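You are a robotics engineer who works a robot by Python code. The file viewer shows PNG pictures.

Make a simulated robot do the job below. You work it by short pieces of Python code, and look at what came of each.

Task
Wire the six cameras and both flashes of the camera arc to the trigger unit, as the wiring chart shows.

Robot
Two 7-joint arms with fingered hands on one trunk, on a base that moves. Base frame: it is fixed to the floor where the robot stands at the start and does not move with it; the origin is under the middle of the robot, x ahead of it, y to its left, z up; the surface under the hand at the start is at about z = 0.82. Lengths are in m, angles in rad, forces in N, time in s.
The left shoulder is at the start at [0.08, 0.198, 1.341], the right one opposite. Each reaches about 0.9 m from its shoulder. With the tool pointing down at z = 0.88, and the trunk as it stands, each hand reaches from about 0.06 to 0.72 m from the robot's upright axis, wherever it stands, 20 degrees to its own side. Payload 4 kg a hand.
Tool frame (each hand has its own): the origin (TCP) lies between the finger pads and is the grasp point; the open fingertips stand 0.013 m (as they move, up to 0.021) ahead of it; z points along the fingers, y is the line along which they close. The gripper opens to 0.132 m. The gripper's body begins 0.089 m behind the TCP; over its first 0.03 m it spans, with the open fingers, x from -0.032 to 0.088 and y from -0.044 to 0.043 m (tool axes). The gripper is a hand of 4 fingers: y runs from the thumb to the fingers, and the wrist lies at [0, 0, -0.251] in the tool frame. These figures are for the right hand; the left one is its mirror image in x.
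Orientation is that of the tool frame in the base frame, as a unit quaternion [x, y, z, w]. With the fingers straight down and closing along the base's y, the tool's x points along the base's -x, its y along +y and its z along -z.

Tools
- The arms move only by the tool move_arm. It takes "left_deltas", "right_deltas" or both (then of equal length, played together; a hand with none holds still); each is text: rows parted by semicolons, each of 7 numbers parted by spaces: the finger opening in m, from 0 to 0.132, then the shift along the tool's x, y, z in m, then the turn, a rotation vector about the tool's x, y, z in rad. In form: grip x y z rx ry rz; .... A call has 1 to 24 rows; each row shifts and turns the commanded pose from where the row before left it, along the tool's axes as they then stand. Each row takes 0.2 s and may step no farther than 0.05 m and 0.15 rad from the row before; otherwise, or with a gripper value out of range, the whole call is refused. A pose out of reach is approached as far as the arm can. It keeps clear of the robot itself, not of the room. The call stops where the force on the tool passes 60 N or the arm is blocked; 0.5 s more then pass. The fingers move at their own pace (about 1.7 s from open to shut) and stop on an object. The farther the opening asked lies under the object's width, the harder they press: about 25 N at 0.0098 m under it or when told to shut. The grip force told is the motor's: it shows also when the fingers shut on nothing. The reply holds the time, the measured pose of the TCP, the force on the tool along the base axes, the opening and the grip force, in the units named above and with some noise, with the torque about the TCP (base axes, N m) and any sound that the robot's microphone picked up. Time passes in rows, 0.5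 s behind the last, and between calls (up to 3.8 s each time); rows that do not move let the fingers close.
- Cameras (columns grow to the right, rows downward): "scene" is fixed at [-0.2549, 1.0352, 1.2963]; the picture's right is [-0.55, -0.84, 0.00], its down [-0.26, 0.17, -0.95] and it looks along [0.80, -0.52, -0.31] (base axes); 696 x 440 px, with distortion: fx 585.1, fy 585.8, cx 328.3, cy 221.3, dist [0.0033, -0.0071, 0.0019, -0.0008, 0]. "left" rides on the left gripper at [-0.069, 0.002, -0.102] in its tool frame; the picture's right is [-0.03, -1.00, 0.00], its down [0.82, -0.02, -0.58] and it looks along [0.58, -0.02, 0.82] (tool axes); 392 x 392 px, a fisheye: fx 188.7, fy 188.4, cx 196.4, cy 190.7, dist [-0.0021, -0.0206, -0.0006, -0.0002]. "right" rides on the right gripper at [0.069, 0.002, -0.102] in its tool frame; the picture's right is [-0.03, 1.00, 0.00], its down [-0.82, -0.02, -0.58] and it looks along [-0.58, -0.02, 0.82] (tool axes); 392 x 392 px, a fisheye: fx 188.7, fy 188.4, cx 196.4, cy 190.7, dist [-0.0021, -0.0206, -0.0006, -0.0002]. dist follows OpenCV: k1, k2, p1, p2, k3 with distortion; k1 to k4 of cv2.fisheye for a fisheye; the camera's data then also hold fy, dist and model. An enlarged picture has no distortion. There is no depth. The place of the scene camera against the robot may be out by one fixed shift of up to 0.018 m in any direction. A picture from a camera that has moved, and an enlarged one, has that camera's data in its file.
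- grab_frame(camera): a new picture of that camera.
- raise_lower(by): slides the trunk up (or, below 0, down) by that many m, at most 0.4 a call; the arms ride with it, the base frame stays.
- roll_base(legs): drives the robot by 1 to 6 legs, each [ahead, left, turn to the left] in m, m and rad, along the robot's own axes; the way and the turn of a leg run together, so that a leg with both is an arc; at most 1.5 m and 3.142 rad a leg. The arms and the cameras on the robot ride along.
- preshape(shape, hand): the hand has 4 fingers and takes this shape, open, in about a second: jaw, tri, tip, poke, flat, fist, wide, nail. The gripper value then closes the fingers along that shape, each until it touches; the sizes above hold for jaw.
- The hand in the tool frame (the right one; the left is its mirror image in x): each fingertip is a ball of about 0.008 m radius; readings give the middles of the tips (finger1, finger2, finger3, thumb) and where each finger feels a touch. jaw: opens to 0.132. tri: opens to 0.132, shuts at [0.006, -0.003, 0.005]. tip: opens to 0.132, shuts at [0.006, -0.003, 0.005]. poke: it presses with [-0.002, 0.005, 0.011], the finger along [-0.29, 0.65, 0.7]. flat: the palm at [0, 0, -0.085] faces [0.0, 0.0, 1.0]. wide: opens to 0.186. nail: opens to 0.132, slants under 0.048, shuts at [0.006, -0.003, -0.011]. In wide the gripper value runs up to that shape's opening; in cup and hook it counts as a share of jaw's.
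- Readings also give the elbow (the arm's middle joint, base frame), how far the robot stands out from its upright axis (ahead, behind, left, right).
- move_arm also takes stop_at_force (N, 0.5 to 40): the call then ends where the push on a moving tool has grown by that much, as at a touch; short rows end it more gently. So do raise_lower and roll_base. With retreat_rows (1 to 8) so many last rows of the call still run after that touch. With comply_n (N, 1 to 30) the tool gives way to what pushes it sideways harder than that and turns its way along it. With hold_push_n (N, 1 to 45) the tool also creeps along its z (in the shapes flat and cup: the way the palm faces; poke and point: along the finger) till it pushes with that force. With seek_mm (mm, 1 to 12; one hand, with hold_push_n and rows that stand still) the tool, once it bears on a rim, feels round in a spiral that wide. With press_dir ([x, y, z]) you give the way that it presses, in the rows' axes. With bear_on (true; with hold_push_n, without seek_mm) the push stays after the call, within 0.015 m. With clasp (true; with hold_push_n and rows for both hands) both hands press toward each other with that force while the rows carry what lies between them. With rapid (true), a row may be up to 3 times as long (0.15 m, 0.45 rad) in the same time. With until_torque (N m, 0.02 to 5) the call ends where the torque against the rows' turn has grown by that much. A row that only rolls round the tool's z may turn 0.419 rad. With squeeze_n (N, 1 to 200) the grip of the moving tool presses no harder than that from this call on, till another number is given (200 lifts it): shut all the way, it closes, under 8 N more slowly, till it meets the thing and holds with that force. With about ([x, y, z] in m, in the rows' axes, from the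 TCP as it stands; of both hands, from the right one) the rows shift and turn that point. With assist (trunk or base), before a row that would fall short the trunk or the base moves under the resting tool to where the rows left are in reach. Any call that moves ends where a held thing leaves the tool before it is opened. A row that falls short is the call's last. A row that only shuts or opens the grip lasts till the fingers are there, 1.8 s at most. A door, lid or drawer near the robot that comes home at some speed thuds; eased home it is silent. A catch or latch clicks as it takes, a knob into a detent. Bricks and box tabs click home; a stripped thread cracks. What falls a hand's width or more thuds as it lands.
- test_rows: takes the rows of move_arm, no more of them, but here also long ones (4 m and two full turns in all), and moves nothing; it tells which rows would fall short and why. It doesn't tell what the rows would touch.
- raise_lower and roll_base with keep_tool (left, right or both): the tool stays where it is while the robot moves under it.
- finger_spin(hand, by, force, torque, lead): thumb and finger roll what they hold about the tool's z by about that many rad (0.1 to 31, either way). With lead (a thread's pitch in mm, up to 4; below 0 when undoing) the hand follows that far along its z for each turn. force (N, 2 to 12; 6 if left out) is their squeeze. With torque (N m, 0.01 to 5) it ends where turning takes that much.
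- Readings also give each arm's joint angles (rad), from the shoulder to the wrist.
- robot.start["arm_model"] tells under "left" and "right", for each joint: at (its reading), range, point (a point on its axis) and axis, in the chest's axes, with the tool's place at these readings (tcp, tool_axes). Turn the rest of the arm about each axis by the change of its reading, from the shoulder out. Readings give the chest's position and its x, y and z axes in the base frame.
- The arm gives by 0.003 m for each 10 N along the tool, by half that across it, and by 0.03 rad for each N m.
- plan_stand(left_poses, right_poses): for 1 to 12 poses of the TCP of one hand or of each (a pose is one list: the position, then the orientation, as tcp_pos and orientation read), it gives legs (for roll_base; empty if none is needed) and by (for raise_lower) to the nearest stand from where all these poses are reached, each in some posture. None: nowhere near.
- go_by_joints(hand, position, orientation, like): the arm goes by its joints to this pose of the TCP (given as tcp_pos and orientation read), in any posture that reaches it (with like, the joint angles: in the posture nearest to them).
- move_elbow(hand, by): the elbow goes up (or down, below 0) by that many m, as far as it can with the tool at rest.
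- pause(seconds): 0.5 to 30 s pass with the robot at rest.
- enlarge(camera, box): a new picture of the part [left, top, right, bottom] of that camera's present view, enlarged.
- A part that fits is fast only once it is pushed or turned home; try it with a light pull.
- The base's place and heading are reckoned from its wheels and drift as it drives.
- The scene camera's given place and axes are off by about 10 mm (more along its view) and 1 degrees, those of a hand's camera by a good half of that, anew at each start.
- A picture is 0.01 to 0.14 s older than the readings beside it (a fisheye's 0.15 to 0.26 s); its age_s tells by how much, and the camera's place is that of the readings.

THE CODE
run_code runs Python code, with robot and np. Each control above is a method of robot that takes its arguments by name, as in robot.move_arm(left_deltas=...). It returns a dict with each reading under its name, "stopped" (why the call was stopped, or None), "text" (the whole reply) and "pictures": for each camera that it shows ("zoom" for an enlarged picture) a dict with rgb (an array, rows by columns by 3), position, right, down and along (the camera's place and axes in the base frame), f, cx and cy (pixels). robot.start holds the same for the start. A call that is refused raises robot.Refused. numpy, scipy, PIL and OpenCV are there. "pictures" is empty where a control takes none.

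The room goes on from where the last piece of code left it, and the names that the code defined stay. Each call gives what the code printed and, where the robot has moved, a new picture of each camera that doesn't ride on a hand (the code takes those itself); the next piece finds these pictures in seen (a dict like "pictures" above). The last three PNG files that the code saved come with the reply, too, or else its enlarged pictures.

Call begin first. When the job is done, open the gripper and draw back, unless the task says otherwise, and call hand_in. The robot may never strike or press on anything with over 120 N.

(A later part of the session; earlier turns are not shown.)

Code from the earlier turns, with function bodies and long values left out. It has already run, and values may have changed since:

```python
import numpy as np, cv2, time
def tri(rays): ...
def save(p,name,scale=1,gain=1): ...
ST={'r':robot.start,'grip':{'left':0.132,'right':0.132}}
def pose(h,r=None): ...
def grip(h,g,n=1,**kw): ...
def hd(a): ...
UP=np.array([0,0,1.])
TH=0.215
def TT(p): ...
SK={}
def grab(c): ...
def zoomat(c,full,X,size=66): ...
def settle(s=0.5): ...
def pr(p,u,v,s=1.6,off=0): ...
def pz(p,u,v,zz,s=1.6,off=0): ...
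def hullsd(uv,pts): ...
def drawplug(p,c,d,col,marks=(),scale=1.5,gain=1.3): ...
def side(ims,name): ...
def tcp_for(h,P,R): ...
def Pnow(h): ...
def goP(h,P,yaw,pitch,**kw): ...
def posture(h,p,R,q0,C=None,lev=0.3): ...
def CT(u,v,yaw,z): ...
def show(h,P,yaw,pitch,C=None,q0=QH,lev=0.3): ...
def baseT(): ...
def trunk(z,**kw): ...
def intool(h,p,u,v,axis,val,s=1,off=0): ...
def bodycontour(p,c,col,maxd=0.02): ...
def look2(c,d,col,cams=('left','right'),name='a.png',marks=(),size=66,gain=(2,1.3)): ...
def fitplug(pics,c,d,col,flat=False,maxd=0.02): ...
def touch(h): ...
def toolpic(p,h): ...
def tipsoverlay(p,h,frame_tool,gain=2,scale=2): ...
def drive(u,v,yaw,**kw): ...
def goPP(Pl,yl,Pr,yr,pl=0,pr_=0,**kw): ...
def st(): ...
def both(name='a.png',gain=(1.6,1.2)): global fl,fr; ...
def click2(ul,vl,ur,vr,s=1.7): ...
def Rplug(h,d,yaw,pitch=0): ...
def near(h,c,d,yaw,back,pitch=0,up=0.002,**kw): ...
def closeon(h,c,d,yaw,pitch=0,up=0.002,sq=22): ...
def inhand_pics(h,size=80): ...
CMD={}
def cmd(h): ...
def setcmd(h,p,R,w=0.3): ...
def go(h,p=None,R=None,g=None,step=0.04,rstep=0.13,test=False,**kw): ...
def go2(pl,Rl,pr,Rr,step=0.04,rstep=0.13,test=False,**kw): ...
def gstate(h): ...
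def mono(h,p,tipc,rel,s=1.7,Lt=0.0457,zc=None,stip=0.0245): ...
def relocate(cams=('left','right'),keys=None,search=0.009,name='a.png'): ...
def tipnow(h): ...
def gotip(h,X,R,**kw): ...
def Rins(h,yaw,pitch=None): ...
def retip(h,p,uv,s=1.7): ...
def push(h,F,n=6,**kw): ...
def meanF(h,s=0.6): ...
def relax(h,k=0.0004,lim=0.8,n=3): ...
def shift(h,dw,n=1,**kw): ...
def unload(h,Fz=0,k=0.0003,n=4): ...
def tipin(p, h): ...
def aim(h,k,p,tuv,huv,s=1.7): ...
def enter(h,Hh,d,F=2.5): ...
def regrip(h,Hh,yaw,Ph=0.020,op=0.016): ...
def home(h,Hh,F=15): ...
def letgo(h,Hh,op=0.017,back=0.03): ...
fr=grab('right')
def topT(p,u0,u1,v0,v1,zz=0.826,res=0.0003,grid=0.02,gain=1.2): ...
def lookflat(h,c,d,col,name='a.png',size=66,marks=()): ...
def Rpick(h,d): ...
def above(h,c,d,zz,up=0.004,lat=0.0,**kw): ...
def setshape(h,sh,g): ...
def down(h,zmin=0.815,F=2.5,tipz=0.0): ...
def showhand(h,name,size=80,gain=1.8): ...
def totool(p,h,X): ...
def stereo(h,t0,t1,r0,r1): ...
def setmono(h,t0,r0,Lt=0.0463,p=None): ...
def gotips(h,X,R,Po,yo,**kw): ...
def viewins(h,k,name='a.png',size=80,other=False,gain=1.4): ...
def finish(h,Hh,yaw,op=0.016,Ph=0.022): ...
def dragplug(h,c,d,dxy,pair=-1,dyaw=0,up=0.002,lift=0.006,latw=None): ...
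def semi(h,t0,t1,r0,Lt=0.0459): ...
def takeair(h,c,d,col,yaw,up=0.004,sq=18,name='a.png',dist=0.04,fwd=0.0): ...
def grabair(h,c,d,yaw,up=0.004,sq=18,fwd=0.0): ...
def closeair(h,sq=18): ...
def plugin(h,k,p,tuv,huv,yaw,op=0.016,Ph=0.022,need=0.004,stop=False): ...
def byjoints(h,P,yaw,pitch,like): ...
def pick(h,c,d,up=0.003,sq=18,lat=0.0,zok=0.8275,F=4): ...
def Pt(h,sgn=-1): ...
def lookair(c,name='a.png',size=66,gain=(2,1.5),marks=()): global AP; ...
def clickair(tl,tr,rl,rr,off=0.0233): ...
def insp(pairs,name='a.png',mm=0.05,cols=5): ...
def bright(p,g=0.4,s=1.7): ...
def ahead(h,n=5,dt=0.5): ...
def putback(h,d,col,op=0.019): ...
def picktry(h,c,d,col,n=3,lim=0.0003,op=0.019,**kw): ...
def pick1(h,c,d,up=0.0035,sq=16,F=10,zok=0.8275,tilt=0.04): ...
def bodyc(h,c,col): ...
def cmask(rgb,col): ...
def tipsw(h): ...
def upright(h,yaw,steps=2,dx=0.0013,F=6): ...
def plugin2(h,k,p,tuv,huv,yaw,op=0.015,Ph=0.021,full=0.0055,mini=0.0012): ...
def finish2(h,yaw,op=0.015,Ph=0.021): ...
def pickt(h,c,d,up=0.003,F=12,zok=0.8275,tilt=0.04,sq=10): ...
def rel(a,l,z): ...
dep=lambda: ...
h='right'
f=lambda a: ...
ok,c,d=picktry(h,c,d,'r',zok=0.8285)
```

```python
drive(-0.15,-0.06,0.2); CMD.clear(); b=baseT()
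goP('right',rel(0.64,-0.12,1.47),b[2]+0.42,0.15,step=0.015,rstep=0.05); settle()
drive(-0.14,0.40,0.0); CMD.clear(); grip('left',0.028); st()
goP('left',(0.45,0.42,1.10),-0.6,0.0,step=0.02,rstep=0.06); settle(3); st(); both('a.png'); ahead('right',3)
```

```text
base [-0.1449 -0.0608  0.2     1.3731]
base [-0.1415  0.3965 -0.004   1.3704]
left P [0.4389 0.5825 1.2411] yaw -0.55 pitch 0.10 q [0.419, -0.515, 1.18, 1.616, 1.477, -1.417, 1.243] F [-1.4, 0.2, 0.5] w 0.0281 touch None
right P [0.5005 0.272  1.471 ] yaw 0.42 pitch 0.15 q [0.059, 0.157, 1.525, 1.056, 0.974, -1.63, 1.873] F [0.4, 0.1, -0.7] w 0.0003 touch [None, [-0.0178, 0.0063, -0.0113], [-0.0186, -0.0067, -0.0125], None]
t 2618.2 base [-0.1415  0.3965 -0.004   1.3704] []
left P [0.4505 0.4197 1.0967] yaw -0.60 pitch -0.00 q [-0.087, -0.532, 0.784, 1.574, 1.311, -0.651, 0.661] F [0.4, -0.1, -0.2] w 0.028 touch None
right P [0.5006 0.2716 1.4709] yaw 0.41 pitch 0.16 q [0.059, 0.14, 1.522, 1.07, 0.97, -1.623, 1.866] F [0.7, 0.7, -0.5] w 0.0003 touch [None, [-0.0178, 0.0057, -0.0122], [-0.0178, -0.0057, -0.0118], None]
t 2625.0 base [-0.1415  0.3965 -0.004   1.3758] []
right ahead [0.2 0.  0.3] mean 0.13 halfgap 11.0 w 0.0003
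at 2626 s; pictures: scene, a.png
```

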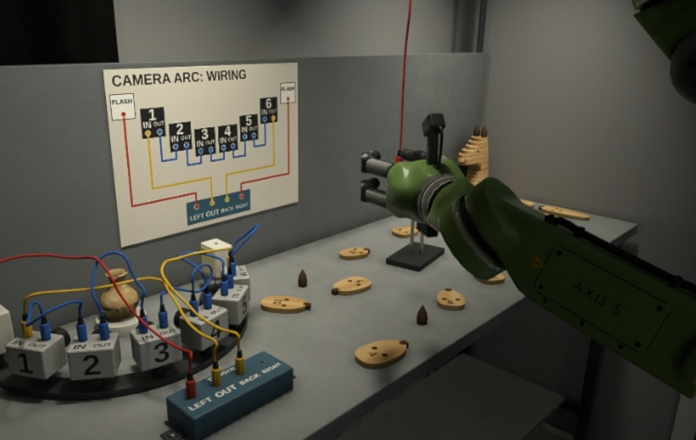

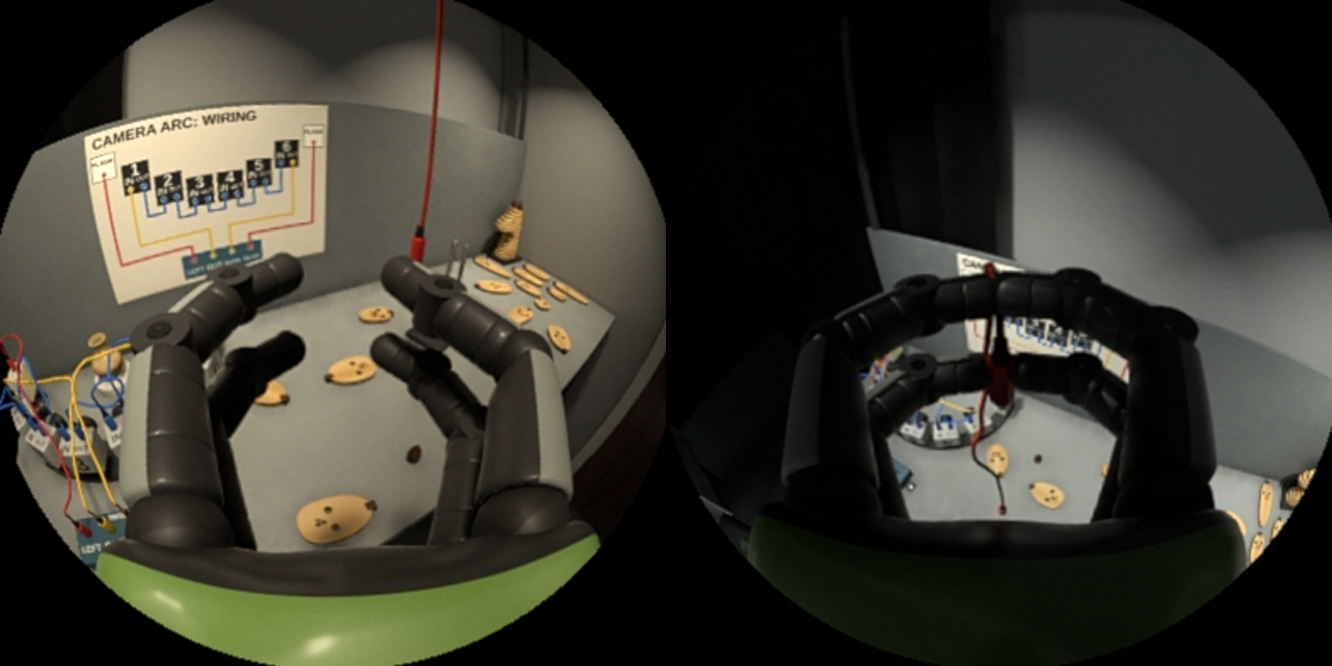

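```python
c=click2(418,249,1002,510)
near('left',c,-UP,-0.6,0.07,up=0.004); near('left',c,-UP,-0.6,0.035,up=0.004); settle(3); lookair(c,marks=[c],size=66,gain=(1.4,1.8))
```

```text
click [0.5219 0.2869 1.0937] [0.0006 0.0006]
at 2633 s; pictures: scene, a.png
```

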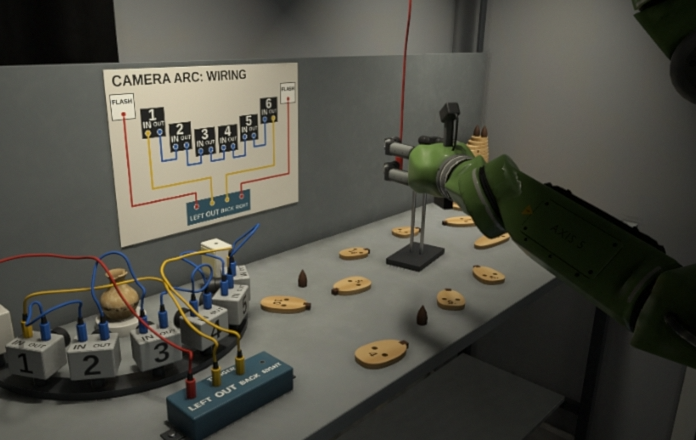

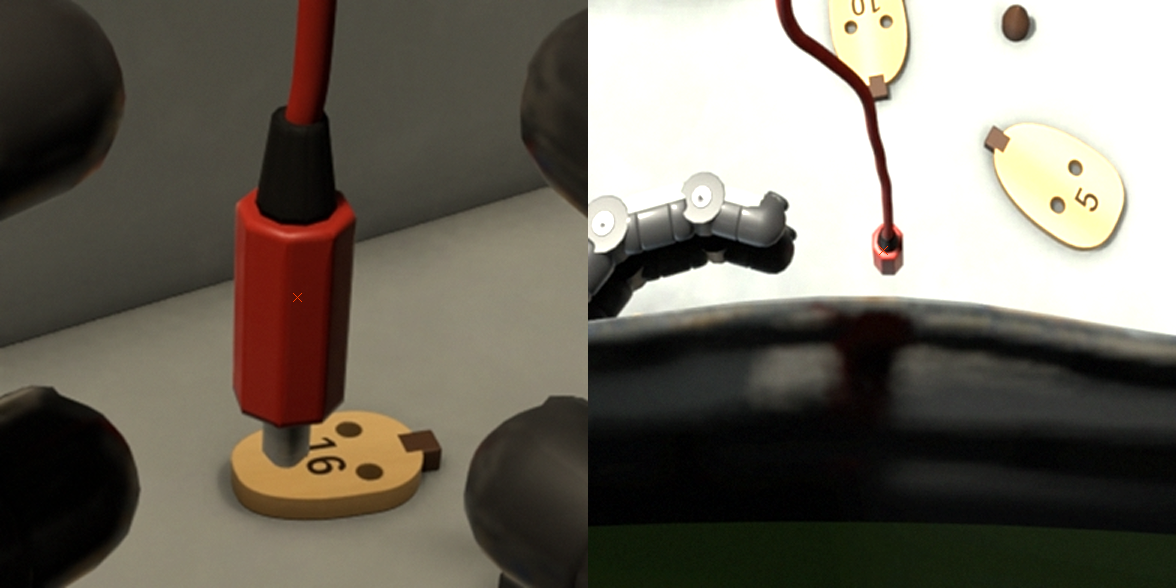

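```python
c,e=tri([pr(AP[0],292.5,303,1.5),pr(AP[1],888,251,1.5,588)]); print(TT(c),e)
near('left',c,-UP,-0.37,0.025,up=0.004); settle(3); lookair(c,marks=[c],size=66,gain=(1.4,1.2))
```

```text
[0.523  0.2858 1.0917] [0.0006846362349322498, 0.0006846362349323502]
at 2638 s; pictures: scene, a.png
```

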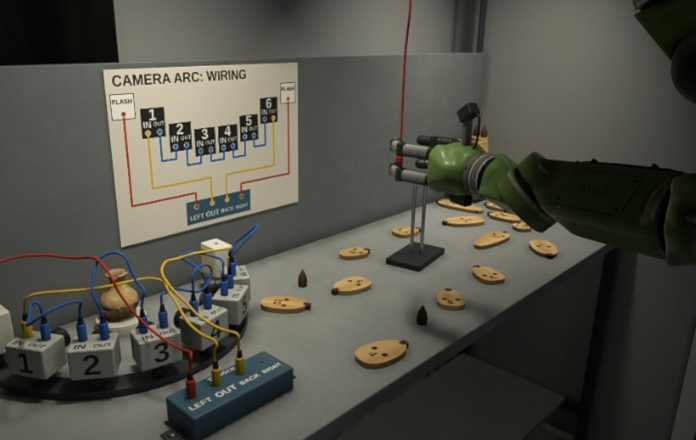

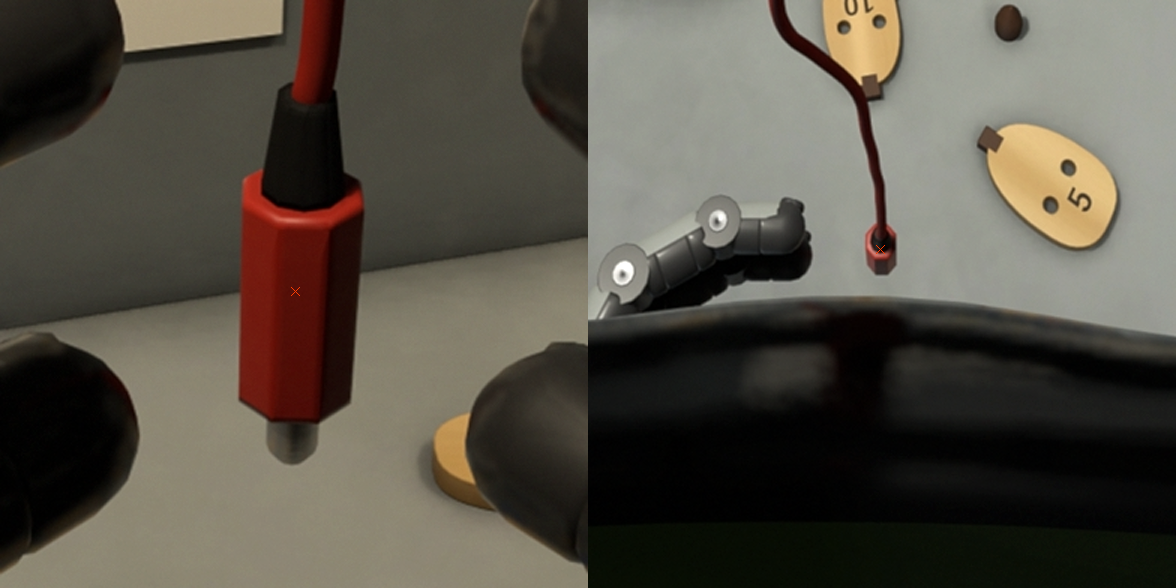

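```python
c,e=tri([pr(AP[0],299,294,1.5),pr(AP[1],881,250,1.5,588)]); print(TT(c),e)
near('left',c,-UP,-0.37,-0.0012,up=0.0045,step=0.006); settle(2); T=tipsw('left'); lookair(c,marks=[c,T[1],T[2],(T[1]+T[2])/2],size=66,gain=(1.4,1.2)); print(pose('left')[1].T@((T[1]+T[2])/2-c)*1000)
```

```text
[0.5228 0.2854 1.0913] [6.351049399467783e-05, 6.351049399471725e-05]
[-6.4242 -0.326   0.7467]
at 2642 s; pictures: scene, a.png
```

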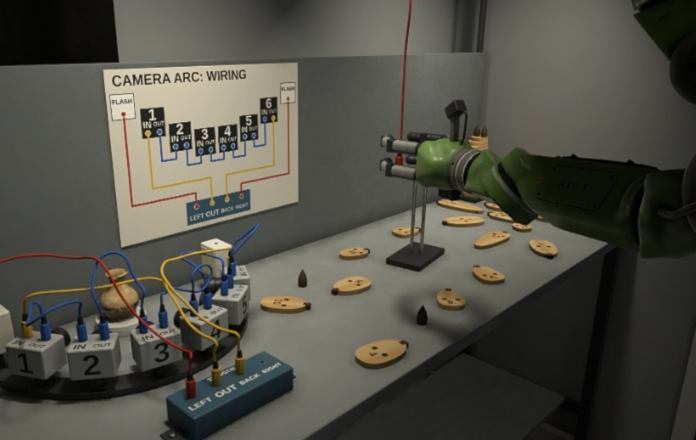

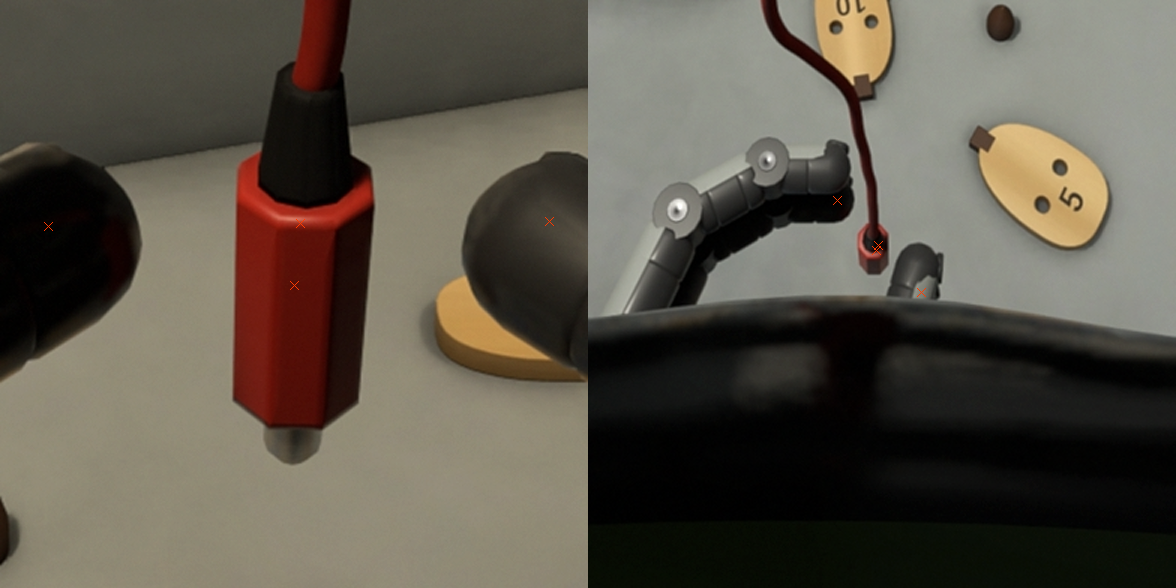

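```python
grip('left',0.0,n=4,squeeze_n=4); gstate('left'); a=ahead('left',5); lookair(c,size=66,gain=(1.6,1.2))
```

```text
left grip: ahead of pads 0.0 mm, skew -0.5, z 5.4, x 18.8, halfgap 11.7, gf 4 Q None None
left ahead [-0.2 -0.5 -0.  -0.4  0.1] mean -0.22 halfgap 11.7 w 0.0001
at 2646 s; pictures: scene, a.png
```

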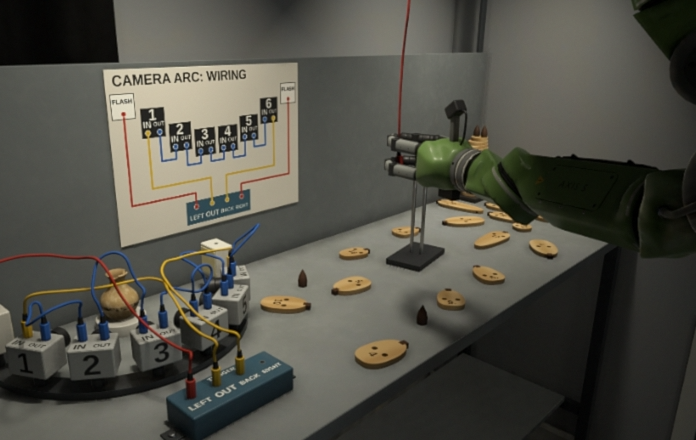

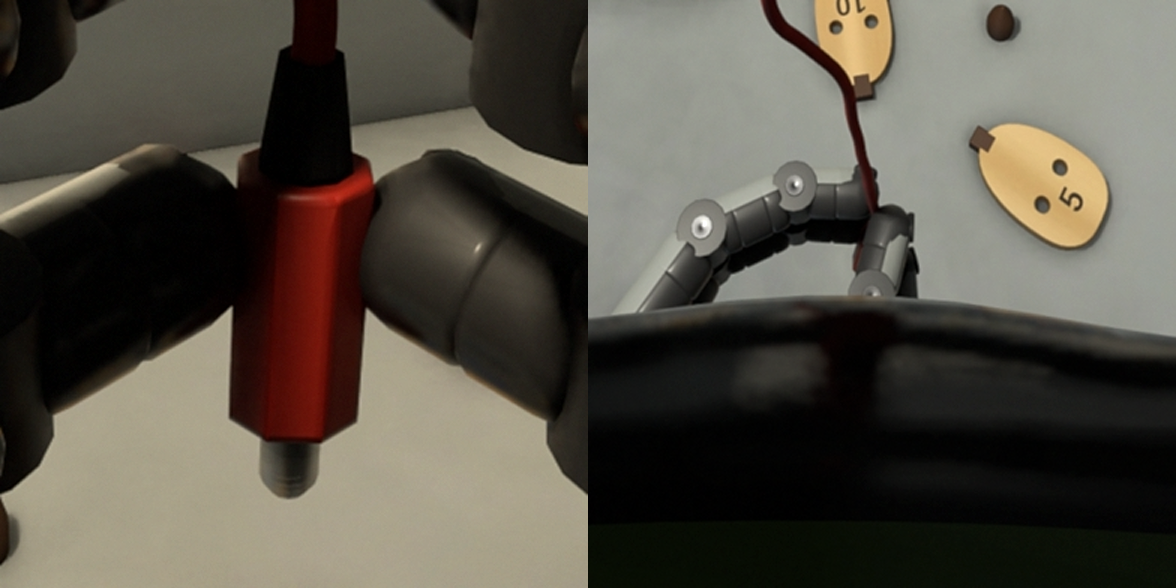

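```python
grip('left',0.0,n=2,squeeze_n=10); a=ahead('left',4)
goPP((0.52,0.37,1.14),-0.45,(0.51,0.23,1.37),0.5,0,0.1,step=0.012,rstep=0.05); settle()
goPP((0.53,0.44,1.19),-0.5,(0.54,0.20,1.20),0.7,0,0.0,step=0.012,rstep=0.05); settle(); both('c.png')
goPP((0.53,0.41,1.17),-0.55,(0.58,0.25,1.16),0.8,0,0.0,step=0.012,rstep=0.05); settle(1); st(); ahead('left',3); ahead('right',3)
showhand('left','a.png',gain=1.6); showhand('right','b.png',gain=1.6)
```

```text
left ahead [ 0.3 -0.3 -0.4 -0.8] mean -0.31 halfgap 10.7 w 0.0001
left P [0.5299 0.4117 1.1711] yaw -0.54 pitch 0.00 q [-0.127, -0.555, 1.435, 0.932, 1.204, -0.548, 0.695] F [-0.4, -0.3, -0.3] w 0.0001 touch [None, [0.0177, 0.0062, 0.0053], [0.0181, -0.0059, 0.0048], None]
right P [0.5796 0.2518 1.1595] yaw 0.80 pitch 0.00 q [0.246, 0.152, 0.759, 0.909, 1.782, -1.258, 0.632] F [1.5, 0.4, -0.4] w 0.0003 touch [None, [-0.018, 0.0068, -0.0117], [-0.018, -0.006, -0.0117], None]
t 2660.1 base [-0.1415  0.3965 -0.004   1.3743] []
left ahead [-0.8 -0.6 -0.3] mean -0.55 halfgap 10.7 w 0.0001
right ahead [-0.4 -0.2  0.2] mean -0.17 halfgap 11.0 w 0.0003
at 2663 s; pictures: scene, c.png, a.png, b.png
```

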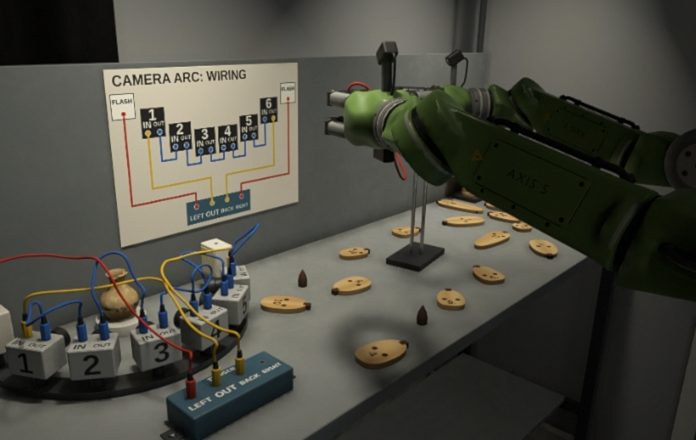

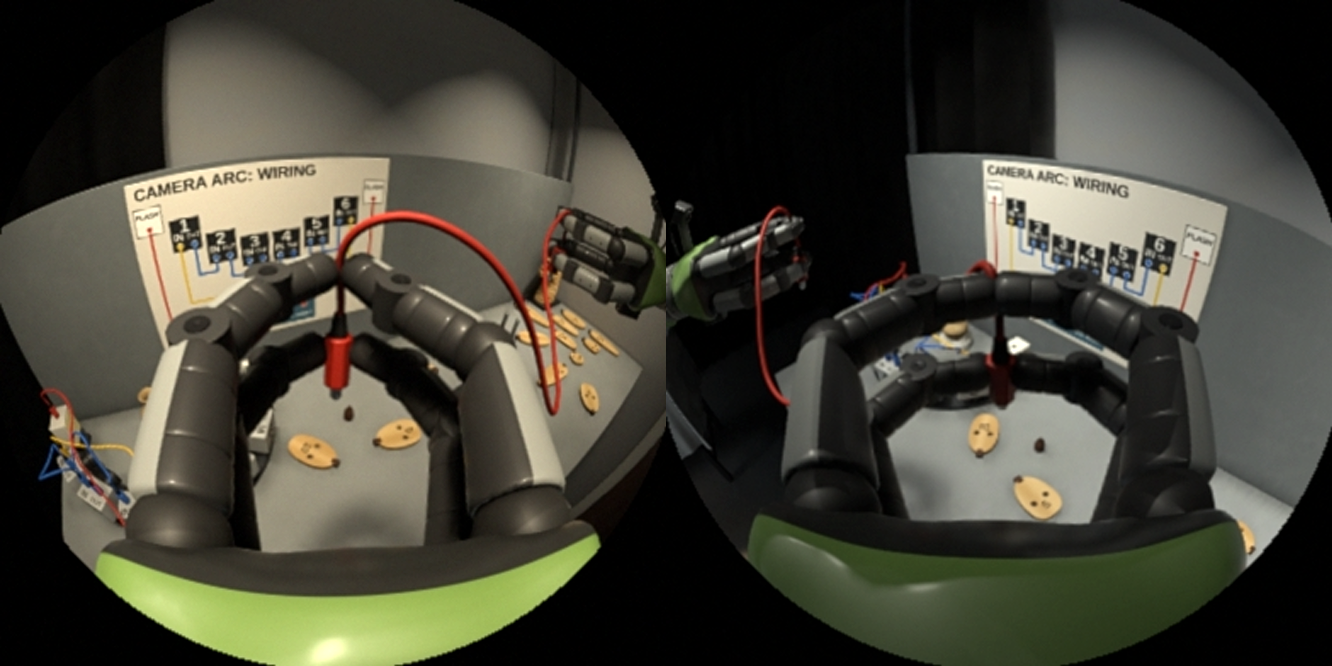

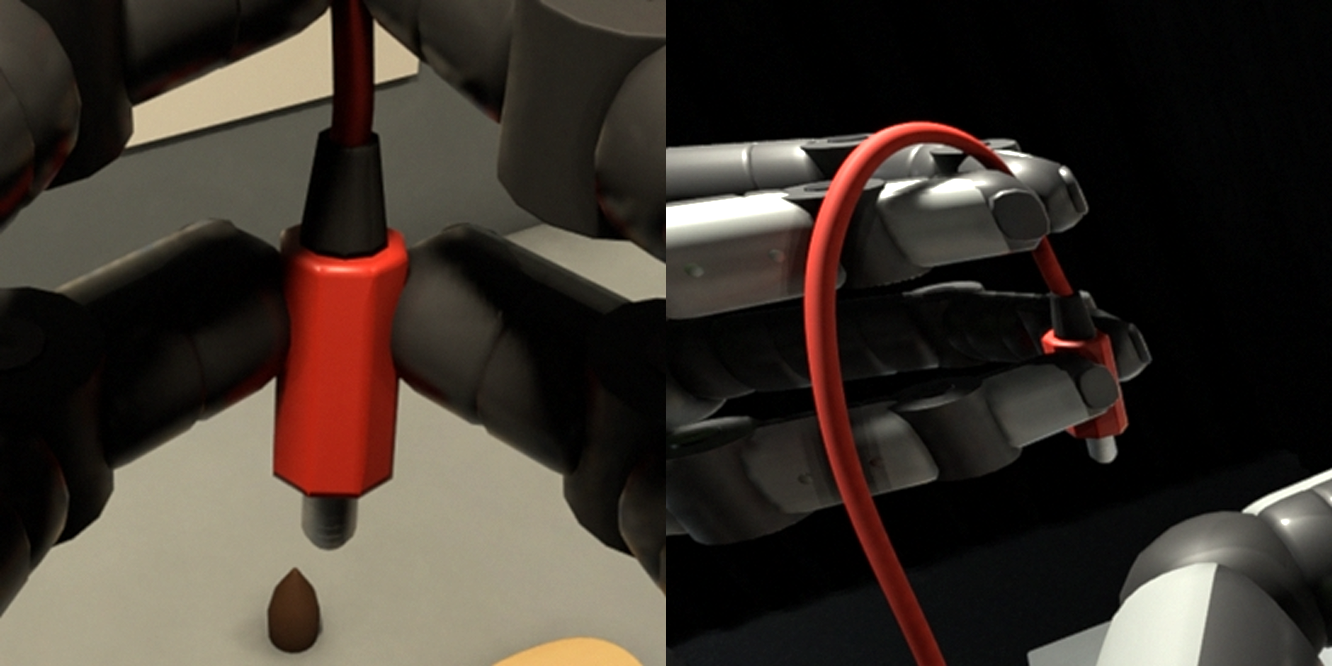

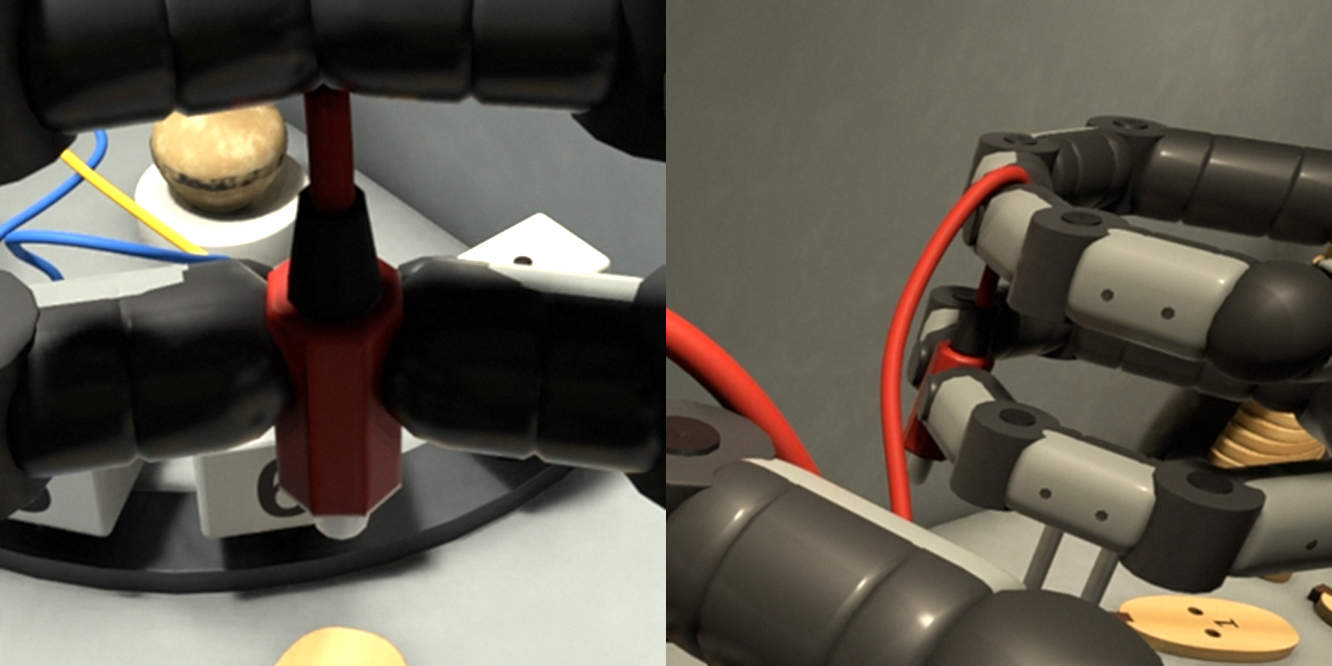

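```python
stereo('left',(329.5,522.5),(1103.5,450),(348,137),(1066,296))
stereo('right',(341.5,511.5),(918,474),(331,200),(976,315))
for b in [(0.09,0.26,0.35),(0.10,0.30,0.35),(0.10,0.24,0.35)]:
  for z in (1.30,1.26):
    C=CT(*b,z); print(b,z)
    for y in (1.25,): show('right',(0.825,0.43,0.945),y,0.1,C=C)
    show('left',(0.63,0.50,1.12),-0.2,0,C=C)
```

```text
left tip [ 0.0403  0.0016 -0.0034] dir [ 0.9766  0.0187 -0.2141] len 0.0398 axis z at pads 0.0011 miss 0.73 0.35
right tip [-0.0398 -0.     -0.008 ] dir [-0.9995  0.0101  0.0311] len 0.0387 axis z at pads -0.0087 miss 0.25 0.73
(0.09, 0.26, 0.35) 1.3
right (0.825, 0.43, 0.945) 1.25 q [ 0.16  0.59  0.1   0.76  1.86 -1.23  0.27] err 0.0000 mg 0.55 elbow [0.46 0.14 1.06] wrist [0.75 0.2  0.99]
left (0.63, 0.5, 1.12) -0.2 q [-0.07 -0.35  0.64  1.9   0.96 -0.89  1.23] err 0.0000 mg 0.66 elbow [0.12 0.48 0.99] wrist [0.38 0.55 1.14]
(0.09, 0.26, 0.35) 1.26
right (0.825, 0.43, 0.945) 1.25 q [ 0.16  0.45  0.42  0.68  1.81 -1.24  0.38] err 0.0000 mg 0.65 elbow [0.45 0.14 1.03] wrist [0.75 0.2  0.99]
left (0.63, 0.5, 1.12) -0.2 q [-0.07 -0.35  0.76  1.89  0.92 -0.99  1.36] err 0.0000 mg 0.67 elbow [0.14 0.48 0.96] wrist [0.38 0.55 1.14]
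(0.1, 0.3, 0.35) 1.3
right (0.825, 0.43, 0.945) 1.25 q [ 0.23  0.47  0.22  0.8   1.87 -1.33  0.34] err 0.0000 mg 0.68 elbow [0.45 0.16 1.04] wrist [0.75 0.2  0.99]
left (0.63, 0.5, 1.12) -0.2 q [-0.2  -0.35  0.54  2.02  0.76 -0.84  1.37] err 0.0000 mg 0.54 elbow [0.12 0.51 0.98] wrist [0.38 0.55 1.14]
(0.1, 0.3, 0.35) 1.26
right (0.825, 0.43, 0.945) 1.25 q [ 0.23  0.33  0.55  0.68  1.84 -1.33  0.42] err 0.0000 mg 0.65 elbow [0.45 0.16 1.02] wrist [0.75 0.2  0.99]
left (0.63, 0.5, 1.12) -0.2 q [-0.2  -0.35  0.67  2.01  0.74 -0.96  1.48] err 0.0000 mg 0.56 elbow [0.13 0.51 0.96] wrist [0.38 0.55 1.14]
(0.1, 0.24, 0.35) 1.3
right (0.825, 0.43, 0.945) 1.25 q [ 0.11  0.55  0.14  0.78  1.84 -1.18  0.27] err 0.0000 mg 0.60 elbow [0.46 0.13 1.05] wrist [0.75 0.2  0.99]
left (0.63, 0.5, 1.12) -0.2 q [ 0.   -0.35  0.62  1.93  1.06 -0.94  1.19] err 0.0000 mg 0.64 elbow [0.13 0.46 0.99] wrist [0.38 0.55 1.14]
(0.1, 0.24, 0.35) 1.26
right (0.825, 0.43, 0.945) 1.25 q [ 0.11  0.41  0.46  0.68  1.79 -1.19  0.37] err 0.0000 mg 0.65 elbow [0.45 0.13 1.03] wrist [0.75 0.2  0.99]
left (0.63, 0.5, 1.12) -0.2 q [ 0.   -0.35  0.74  1.91  1.02 -1.04  1.32] err 0.0000 mg 0.65 elbow [0.14 0.46 0.96] wrist [0.38 0.55 1.14]
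at 2663 s; pictures: none, as the robot has not moved
```

```python
semi('left',(329.5,522.5),(1103.5,450),(348,137),Lt=0.040)
semi('right',(341.5,511.5),(918,474),(331,200),Lt=0.040)
b=baseT()
goPP(rel(0.58,0.10,1.26),b[2]-0.5,rel(0.66,-0.17,1.21),b[2]+0.78,0,0,step=0.012,rstep=0.05); settle()
drive(0.08,0.27,0.35); CMD.clear()
trunk(1.30); CMD.clear(); settle(); st(); both('a.png'); print(TT(SK['FR']),TT(SK['TR']))
```

```text
left stereo tip [ 0.0403  0.0016 -0.0034] used (array([ 0.0423,  0.0011, -0.0023]), array([ 0.961 ,  0.015 , -0.2762])) miss 0.73
right stereo tip [-0.0398 -0.     -0.008 ] used (array([-0.0398,  0.0001, -0.0077]), array([-0.9987,  0.0048,  0.0517])) miss 0.25
base [0.075  0.269  0.351  1.3647]
left P [0.5865 0.5609 1.1952] yaw -0.15 pitch -0.00 q [0.103, -0.902, 1.529, 1.511, 1.155, -0.934, 1.086] F [0.7, -0.1, 0.0] w 0.0001 touch [None, [0.0178, 0.0055, 0.0051], [0.0184, -0.0054, 0.0046], None]
right P [0.7542 0.3379 1.147 ] yaw 1.13 pitch -0.00 q [0.333, -0.094, 1.026, 1.089, 1.756, -1.379, 0.88] F [-0.6, 0.3, 1.0] w 0.0003 touch [None, [-0.0178, 0.0058, -0.0119], [-0.0178, -0.0064, -0.0117], None]
t 2678.4 base [0.075  0.269  0.351  1.3004] []
[0.8195 0.4242 0.9194] [0.5381 0.5729 0.8564]
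at 2678 s; pictures: scene, a.png
```

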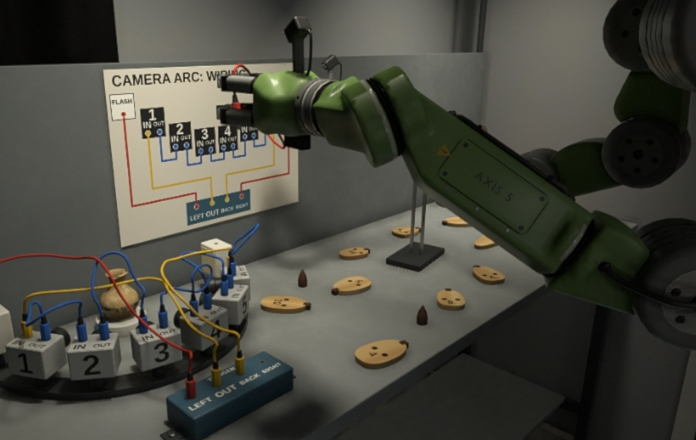

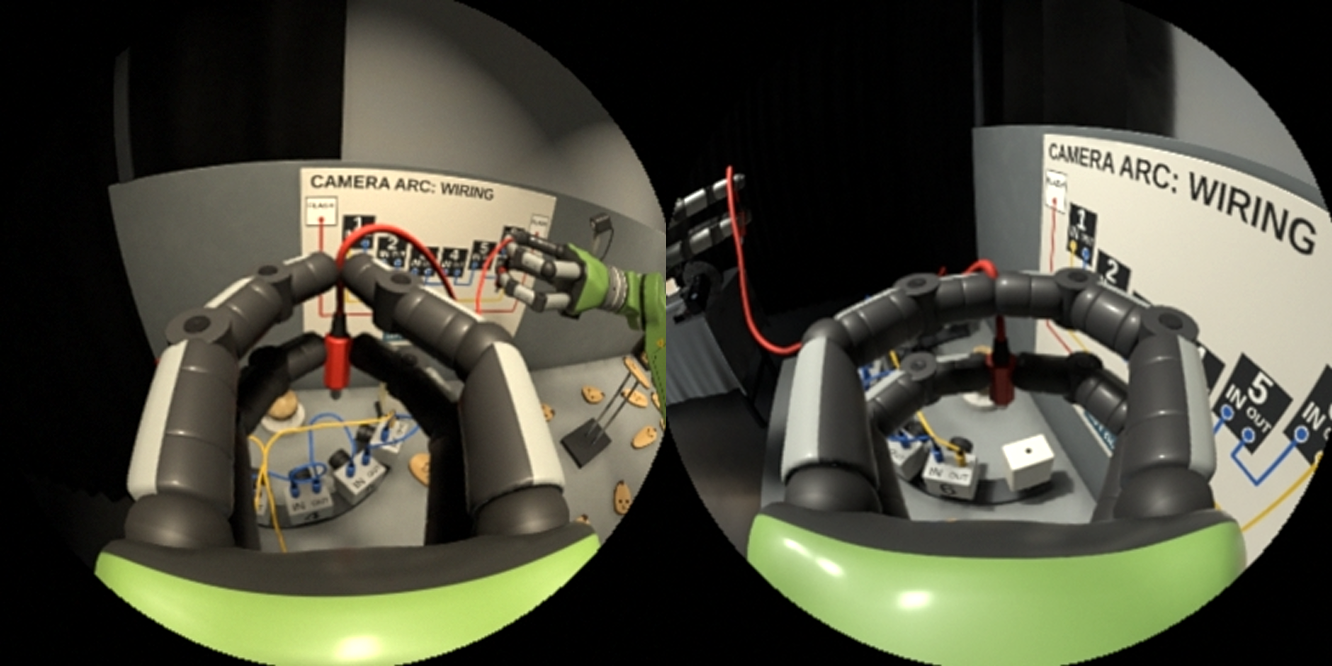

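```python
X=pz(fr,1028-666,451,SK['FR'][2],1.7); dd=X-SK['FR']; print(TT(X),dd*1000)
for k in SK: SK[k]=SK[k]+dd*[1,1,0]
relocate(cams=('right',),keys=['FR'],search=0.008,name=None); print(TT(SK['FR']))
save(topT(fr,0.66,0.94,0.25,0.60,zz=0.821,res=0.0005,grid=0.02),'b.png')
for uv in [(1037,403),(1097,512)]: print('wall foot',TT(pz(fr,uv[0]-666,uv[1],0.821,1.7)))
print('6O',TT(pz(fr,962-666,466,0.8973,1.7)))
```

```text
[0.8218 0.4171 0.9194] [ 3.7157 -6.4915 -0.    ]
shift [ 0.001  -0.0006] rot 0.0000 [('rFR', [0.0, -0.0])]
[0.8226 0.4163 0.9194]
wall foot [0.9144 0.5493 0.821 ]
wall foot [0.8891 0.3352 0.821 ]
6O [0.749  0.4425 0.8973]
at 2678 s; pictures: b.png
```

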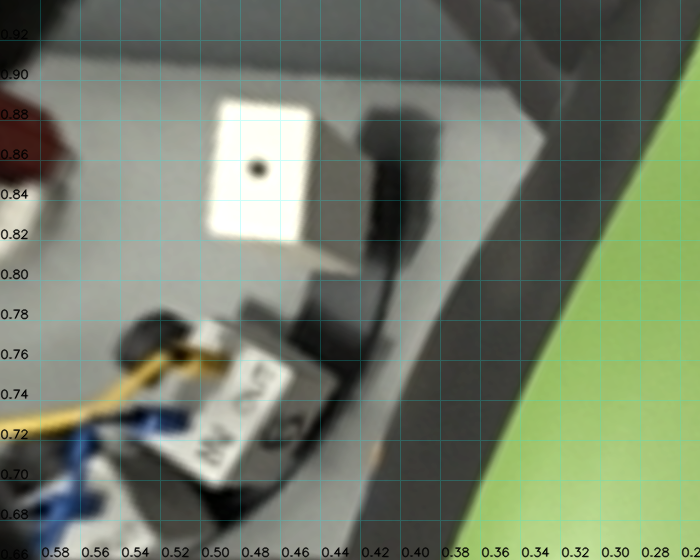

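```python
Ri=Rins('right',1.22); print(np.arcsin(Ri[2,2]))
gotips('right',SK['FR']+0.10*UP-0.02*hd(TH+1.22),Ri,(0.61,0.53,1.17),-0.2); settle(); both('c.png')
gotips('right',SK['FR']+0.03*UP,Ri,(0.615,0.52,1.15),-0.2); settle(); st(); both('b.png'); pics=viewins('right','FR',gain=1.5)
```

```text
-0.05172582728066694
left P [0.6158 0.5209 1.1501] yaw -0.20 pitch -0.01 q [-0.037, -0.817, 1.408, 1.452, 1.091, -0.784, 1.012] F [0.4, -0.1, 0.0] w 0.0001 touch [None, [0.0187, 0.0058, 0.0039], [0.0177, -0.0062, 0.0048], None]
right P [0.823  0.4159 0.9722] yaw 1.22 pitch 0.05 q [0.199, 0.429, 0.473, 0.571, 1.913, -1.257, 0.272] F [0.4, 0.7, 0.2] w 0.0003 touch [None, [-0.0181, 0.0067, -0.0121], [-0.0184, -0.0061, -0.0117], None]
t 2684.9 base [0.075  0.269  0.351  1.2962] []
at 2685 s; pictures: scene, c.png, b.png, a.png
```

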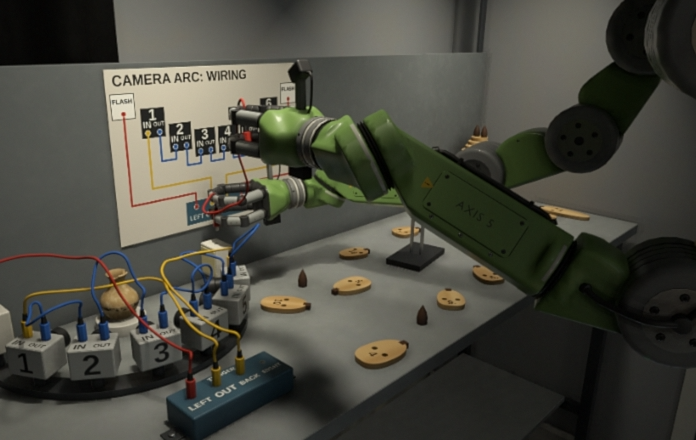

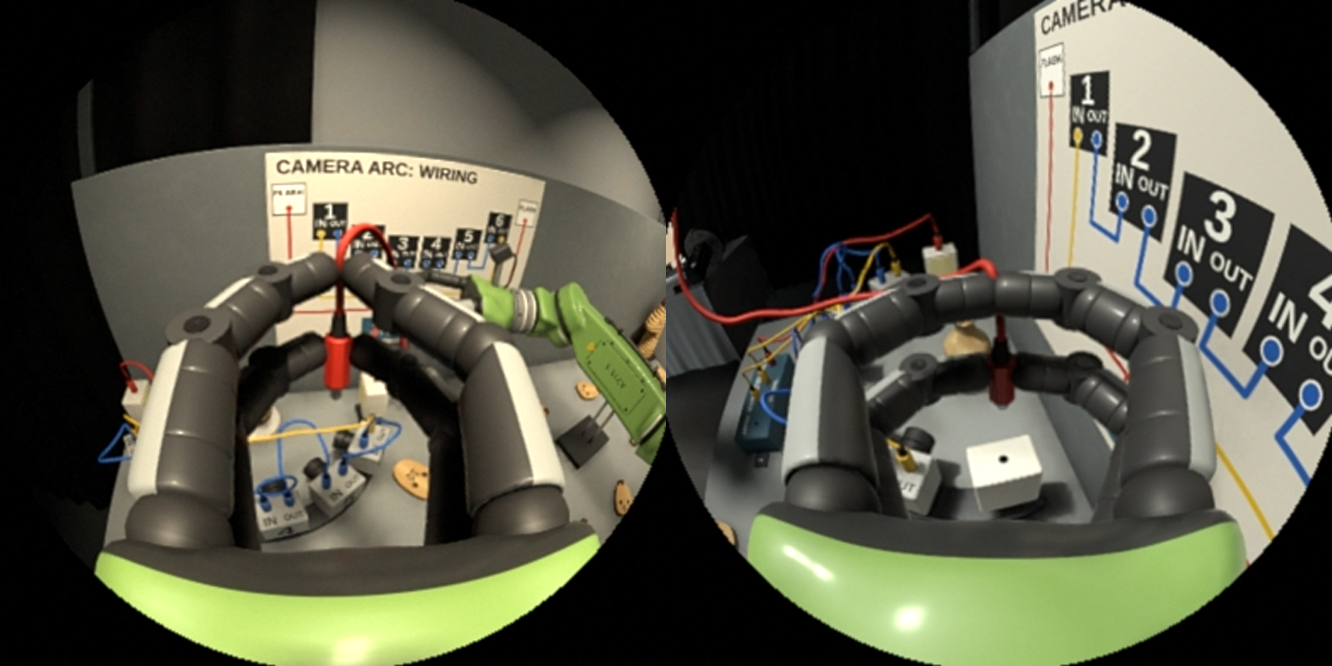

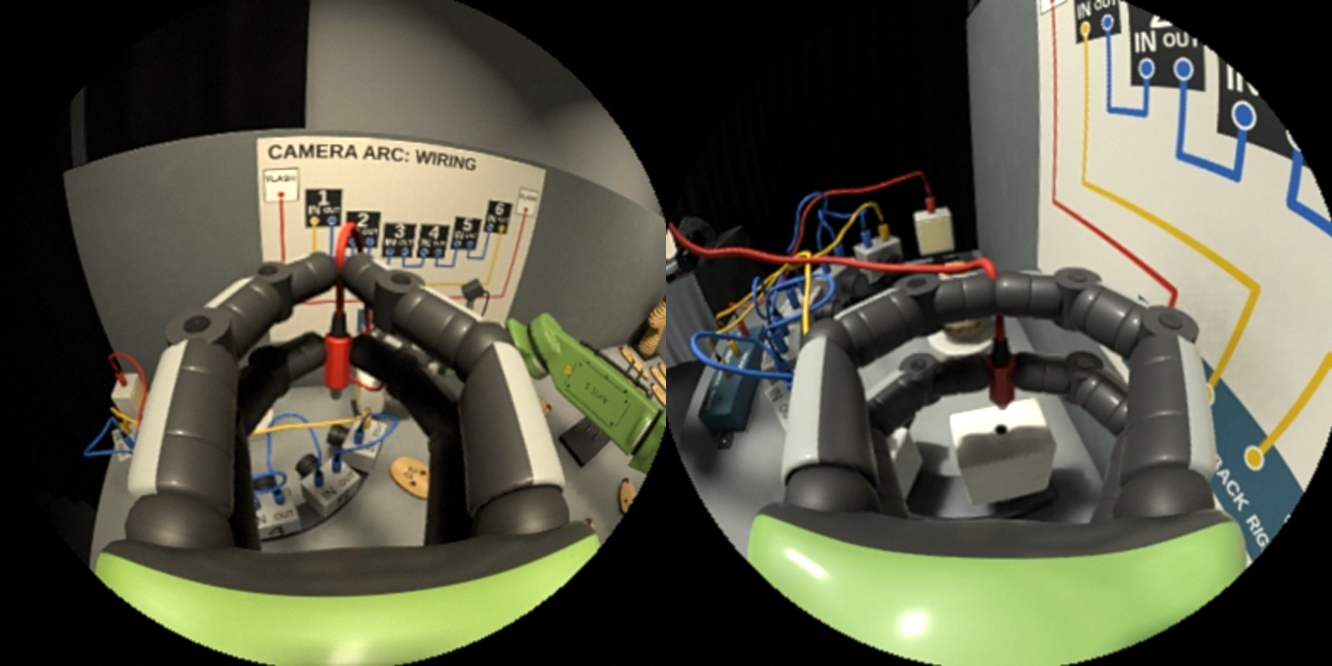

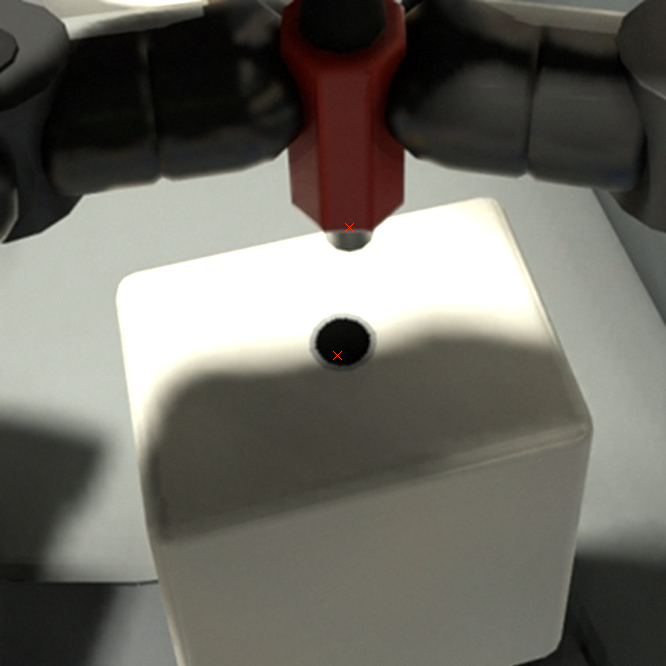

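```python
X=pz(pics[0],342.5,342,SK['FR'][2],1.7); dd=X-SK['FR']; print(dd*1000); SK['FR']=SK['FR']+dd*[1,1,0]
gotips('right',SK['FR']+0.011*UP,Ri,(0.615,0.52,1.13),-0.2,step=0.004,stop_at_force=4); settle(1); pics=viewins('right','FR',gain=1.5); st()
```

```text
[0.8754 1.6736 0.    ]
left P [0.6144 0.5209 1.1288] yaw -0.20 pitch -0.00 q [-0.031, -0.803, 1.349, 1.456, 1.143, -0.764, 0.939] F [0.3, 0.6, -0.4] w 0.0001 touch [None, [0.0179, 0.006, 0.005], [0.0181, -0.0048, 0.0059], None]
right P [0.8226 0.4177 0.9526] yaw 1.22 pitch 0.05 q [0.194, 0.483, 0.393, 0.531, 1.953, -1.251, 0.183] F [0.7, -0.5, -1.1] w 0.0003 touch [None, [-0.0184, 0.0063, -0.0121], [-0.0185, -0.0056, -0.0121], None]
t 2687.7 base [0.075  0.269  0.351  1.2962] []
at 2688 s; pictures: scene, a.png
```

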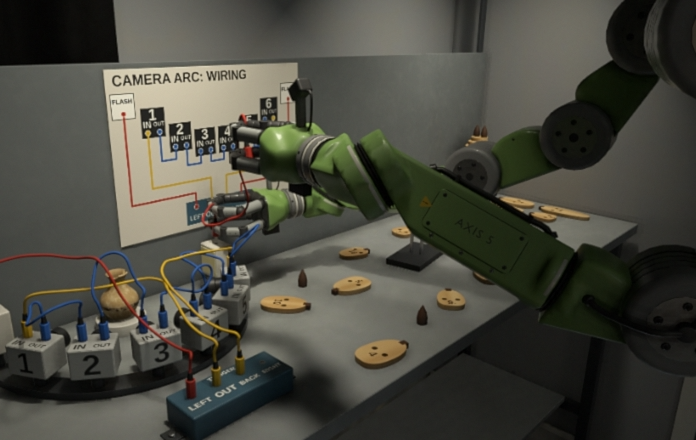

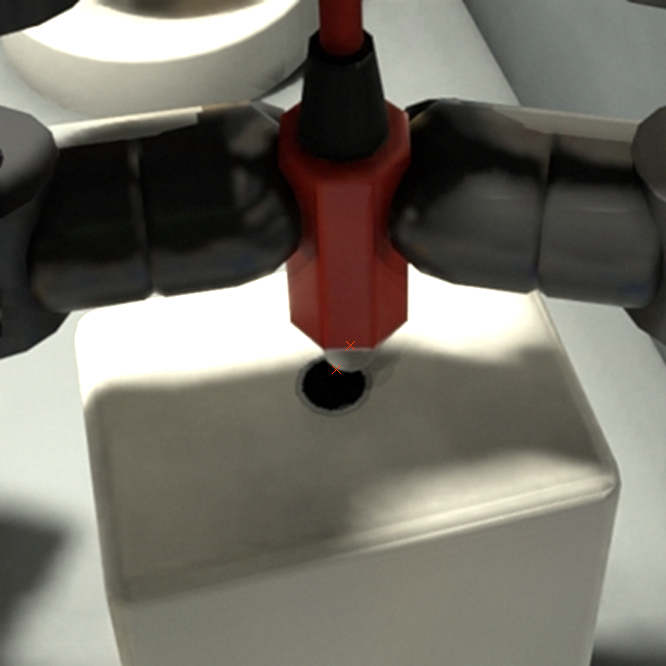

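```python
h='right'; p=pics[0]
print((tipin(p,h)-SK['FR'])*1000,(tipnow(h)-SK['FR'])*1000, (pz(p,334,386,SK['FR'][2],1.7)-SK['FR'])*1000)
settle(1); pics=viewins('right','FR',gain=1.5); p=pics[0]; print((tipin(p,h)-SK['FR'])*1000,(tipnow(h)-SK['FR'])*1000)
z=zoomat('left',grab('left'),SK['FR']+0.01*UP,50); side([drawplug(z,None,None,'b',[SK['FR'],tipnow(h)],gain=1.5,scale=1.5)],'b.png')
```

```text
[ 1.2135 -2.1247  6.602 ] [-1.2564 -1.4137  9.5264] [-0.5257 -2.0083  0.    ]
[ 1.2171 -2.1211  6.602 ] [-1.2063 -1.3793  9.6164]
at 2689 s; pictures: scene, a.png, b.png
```

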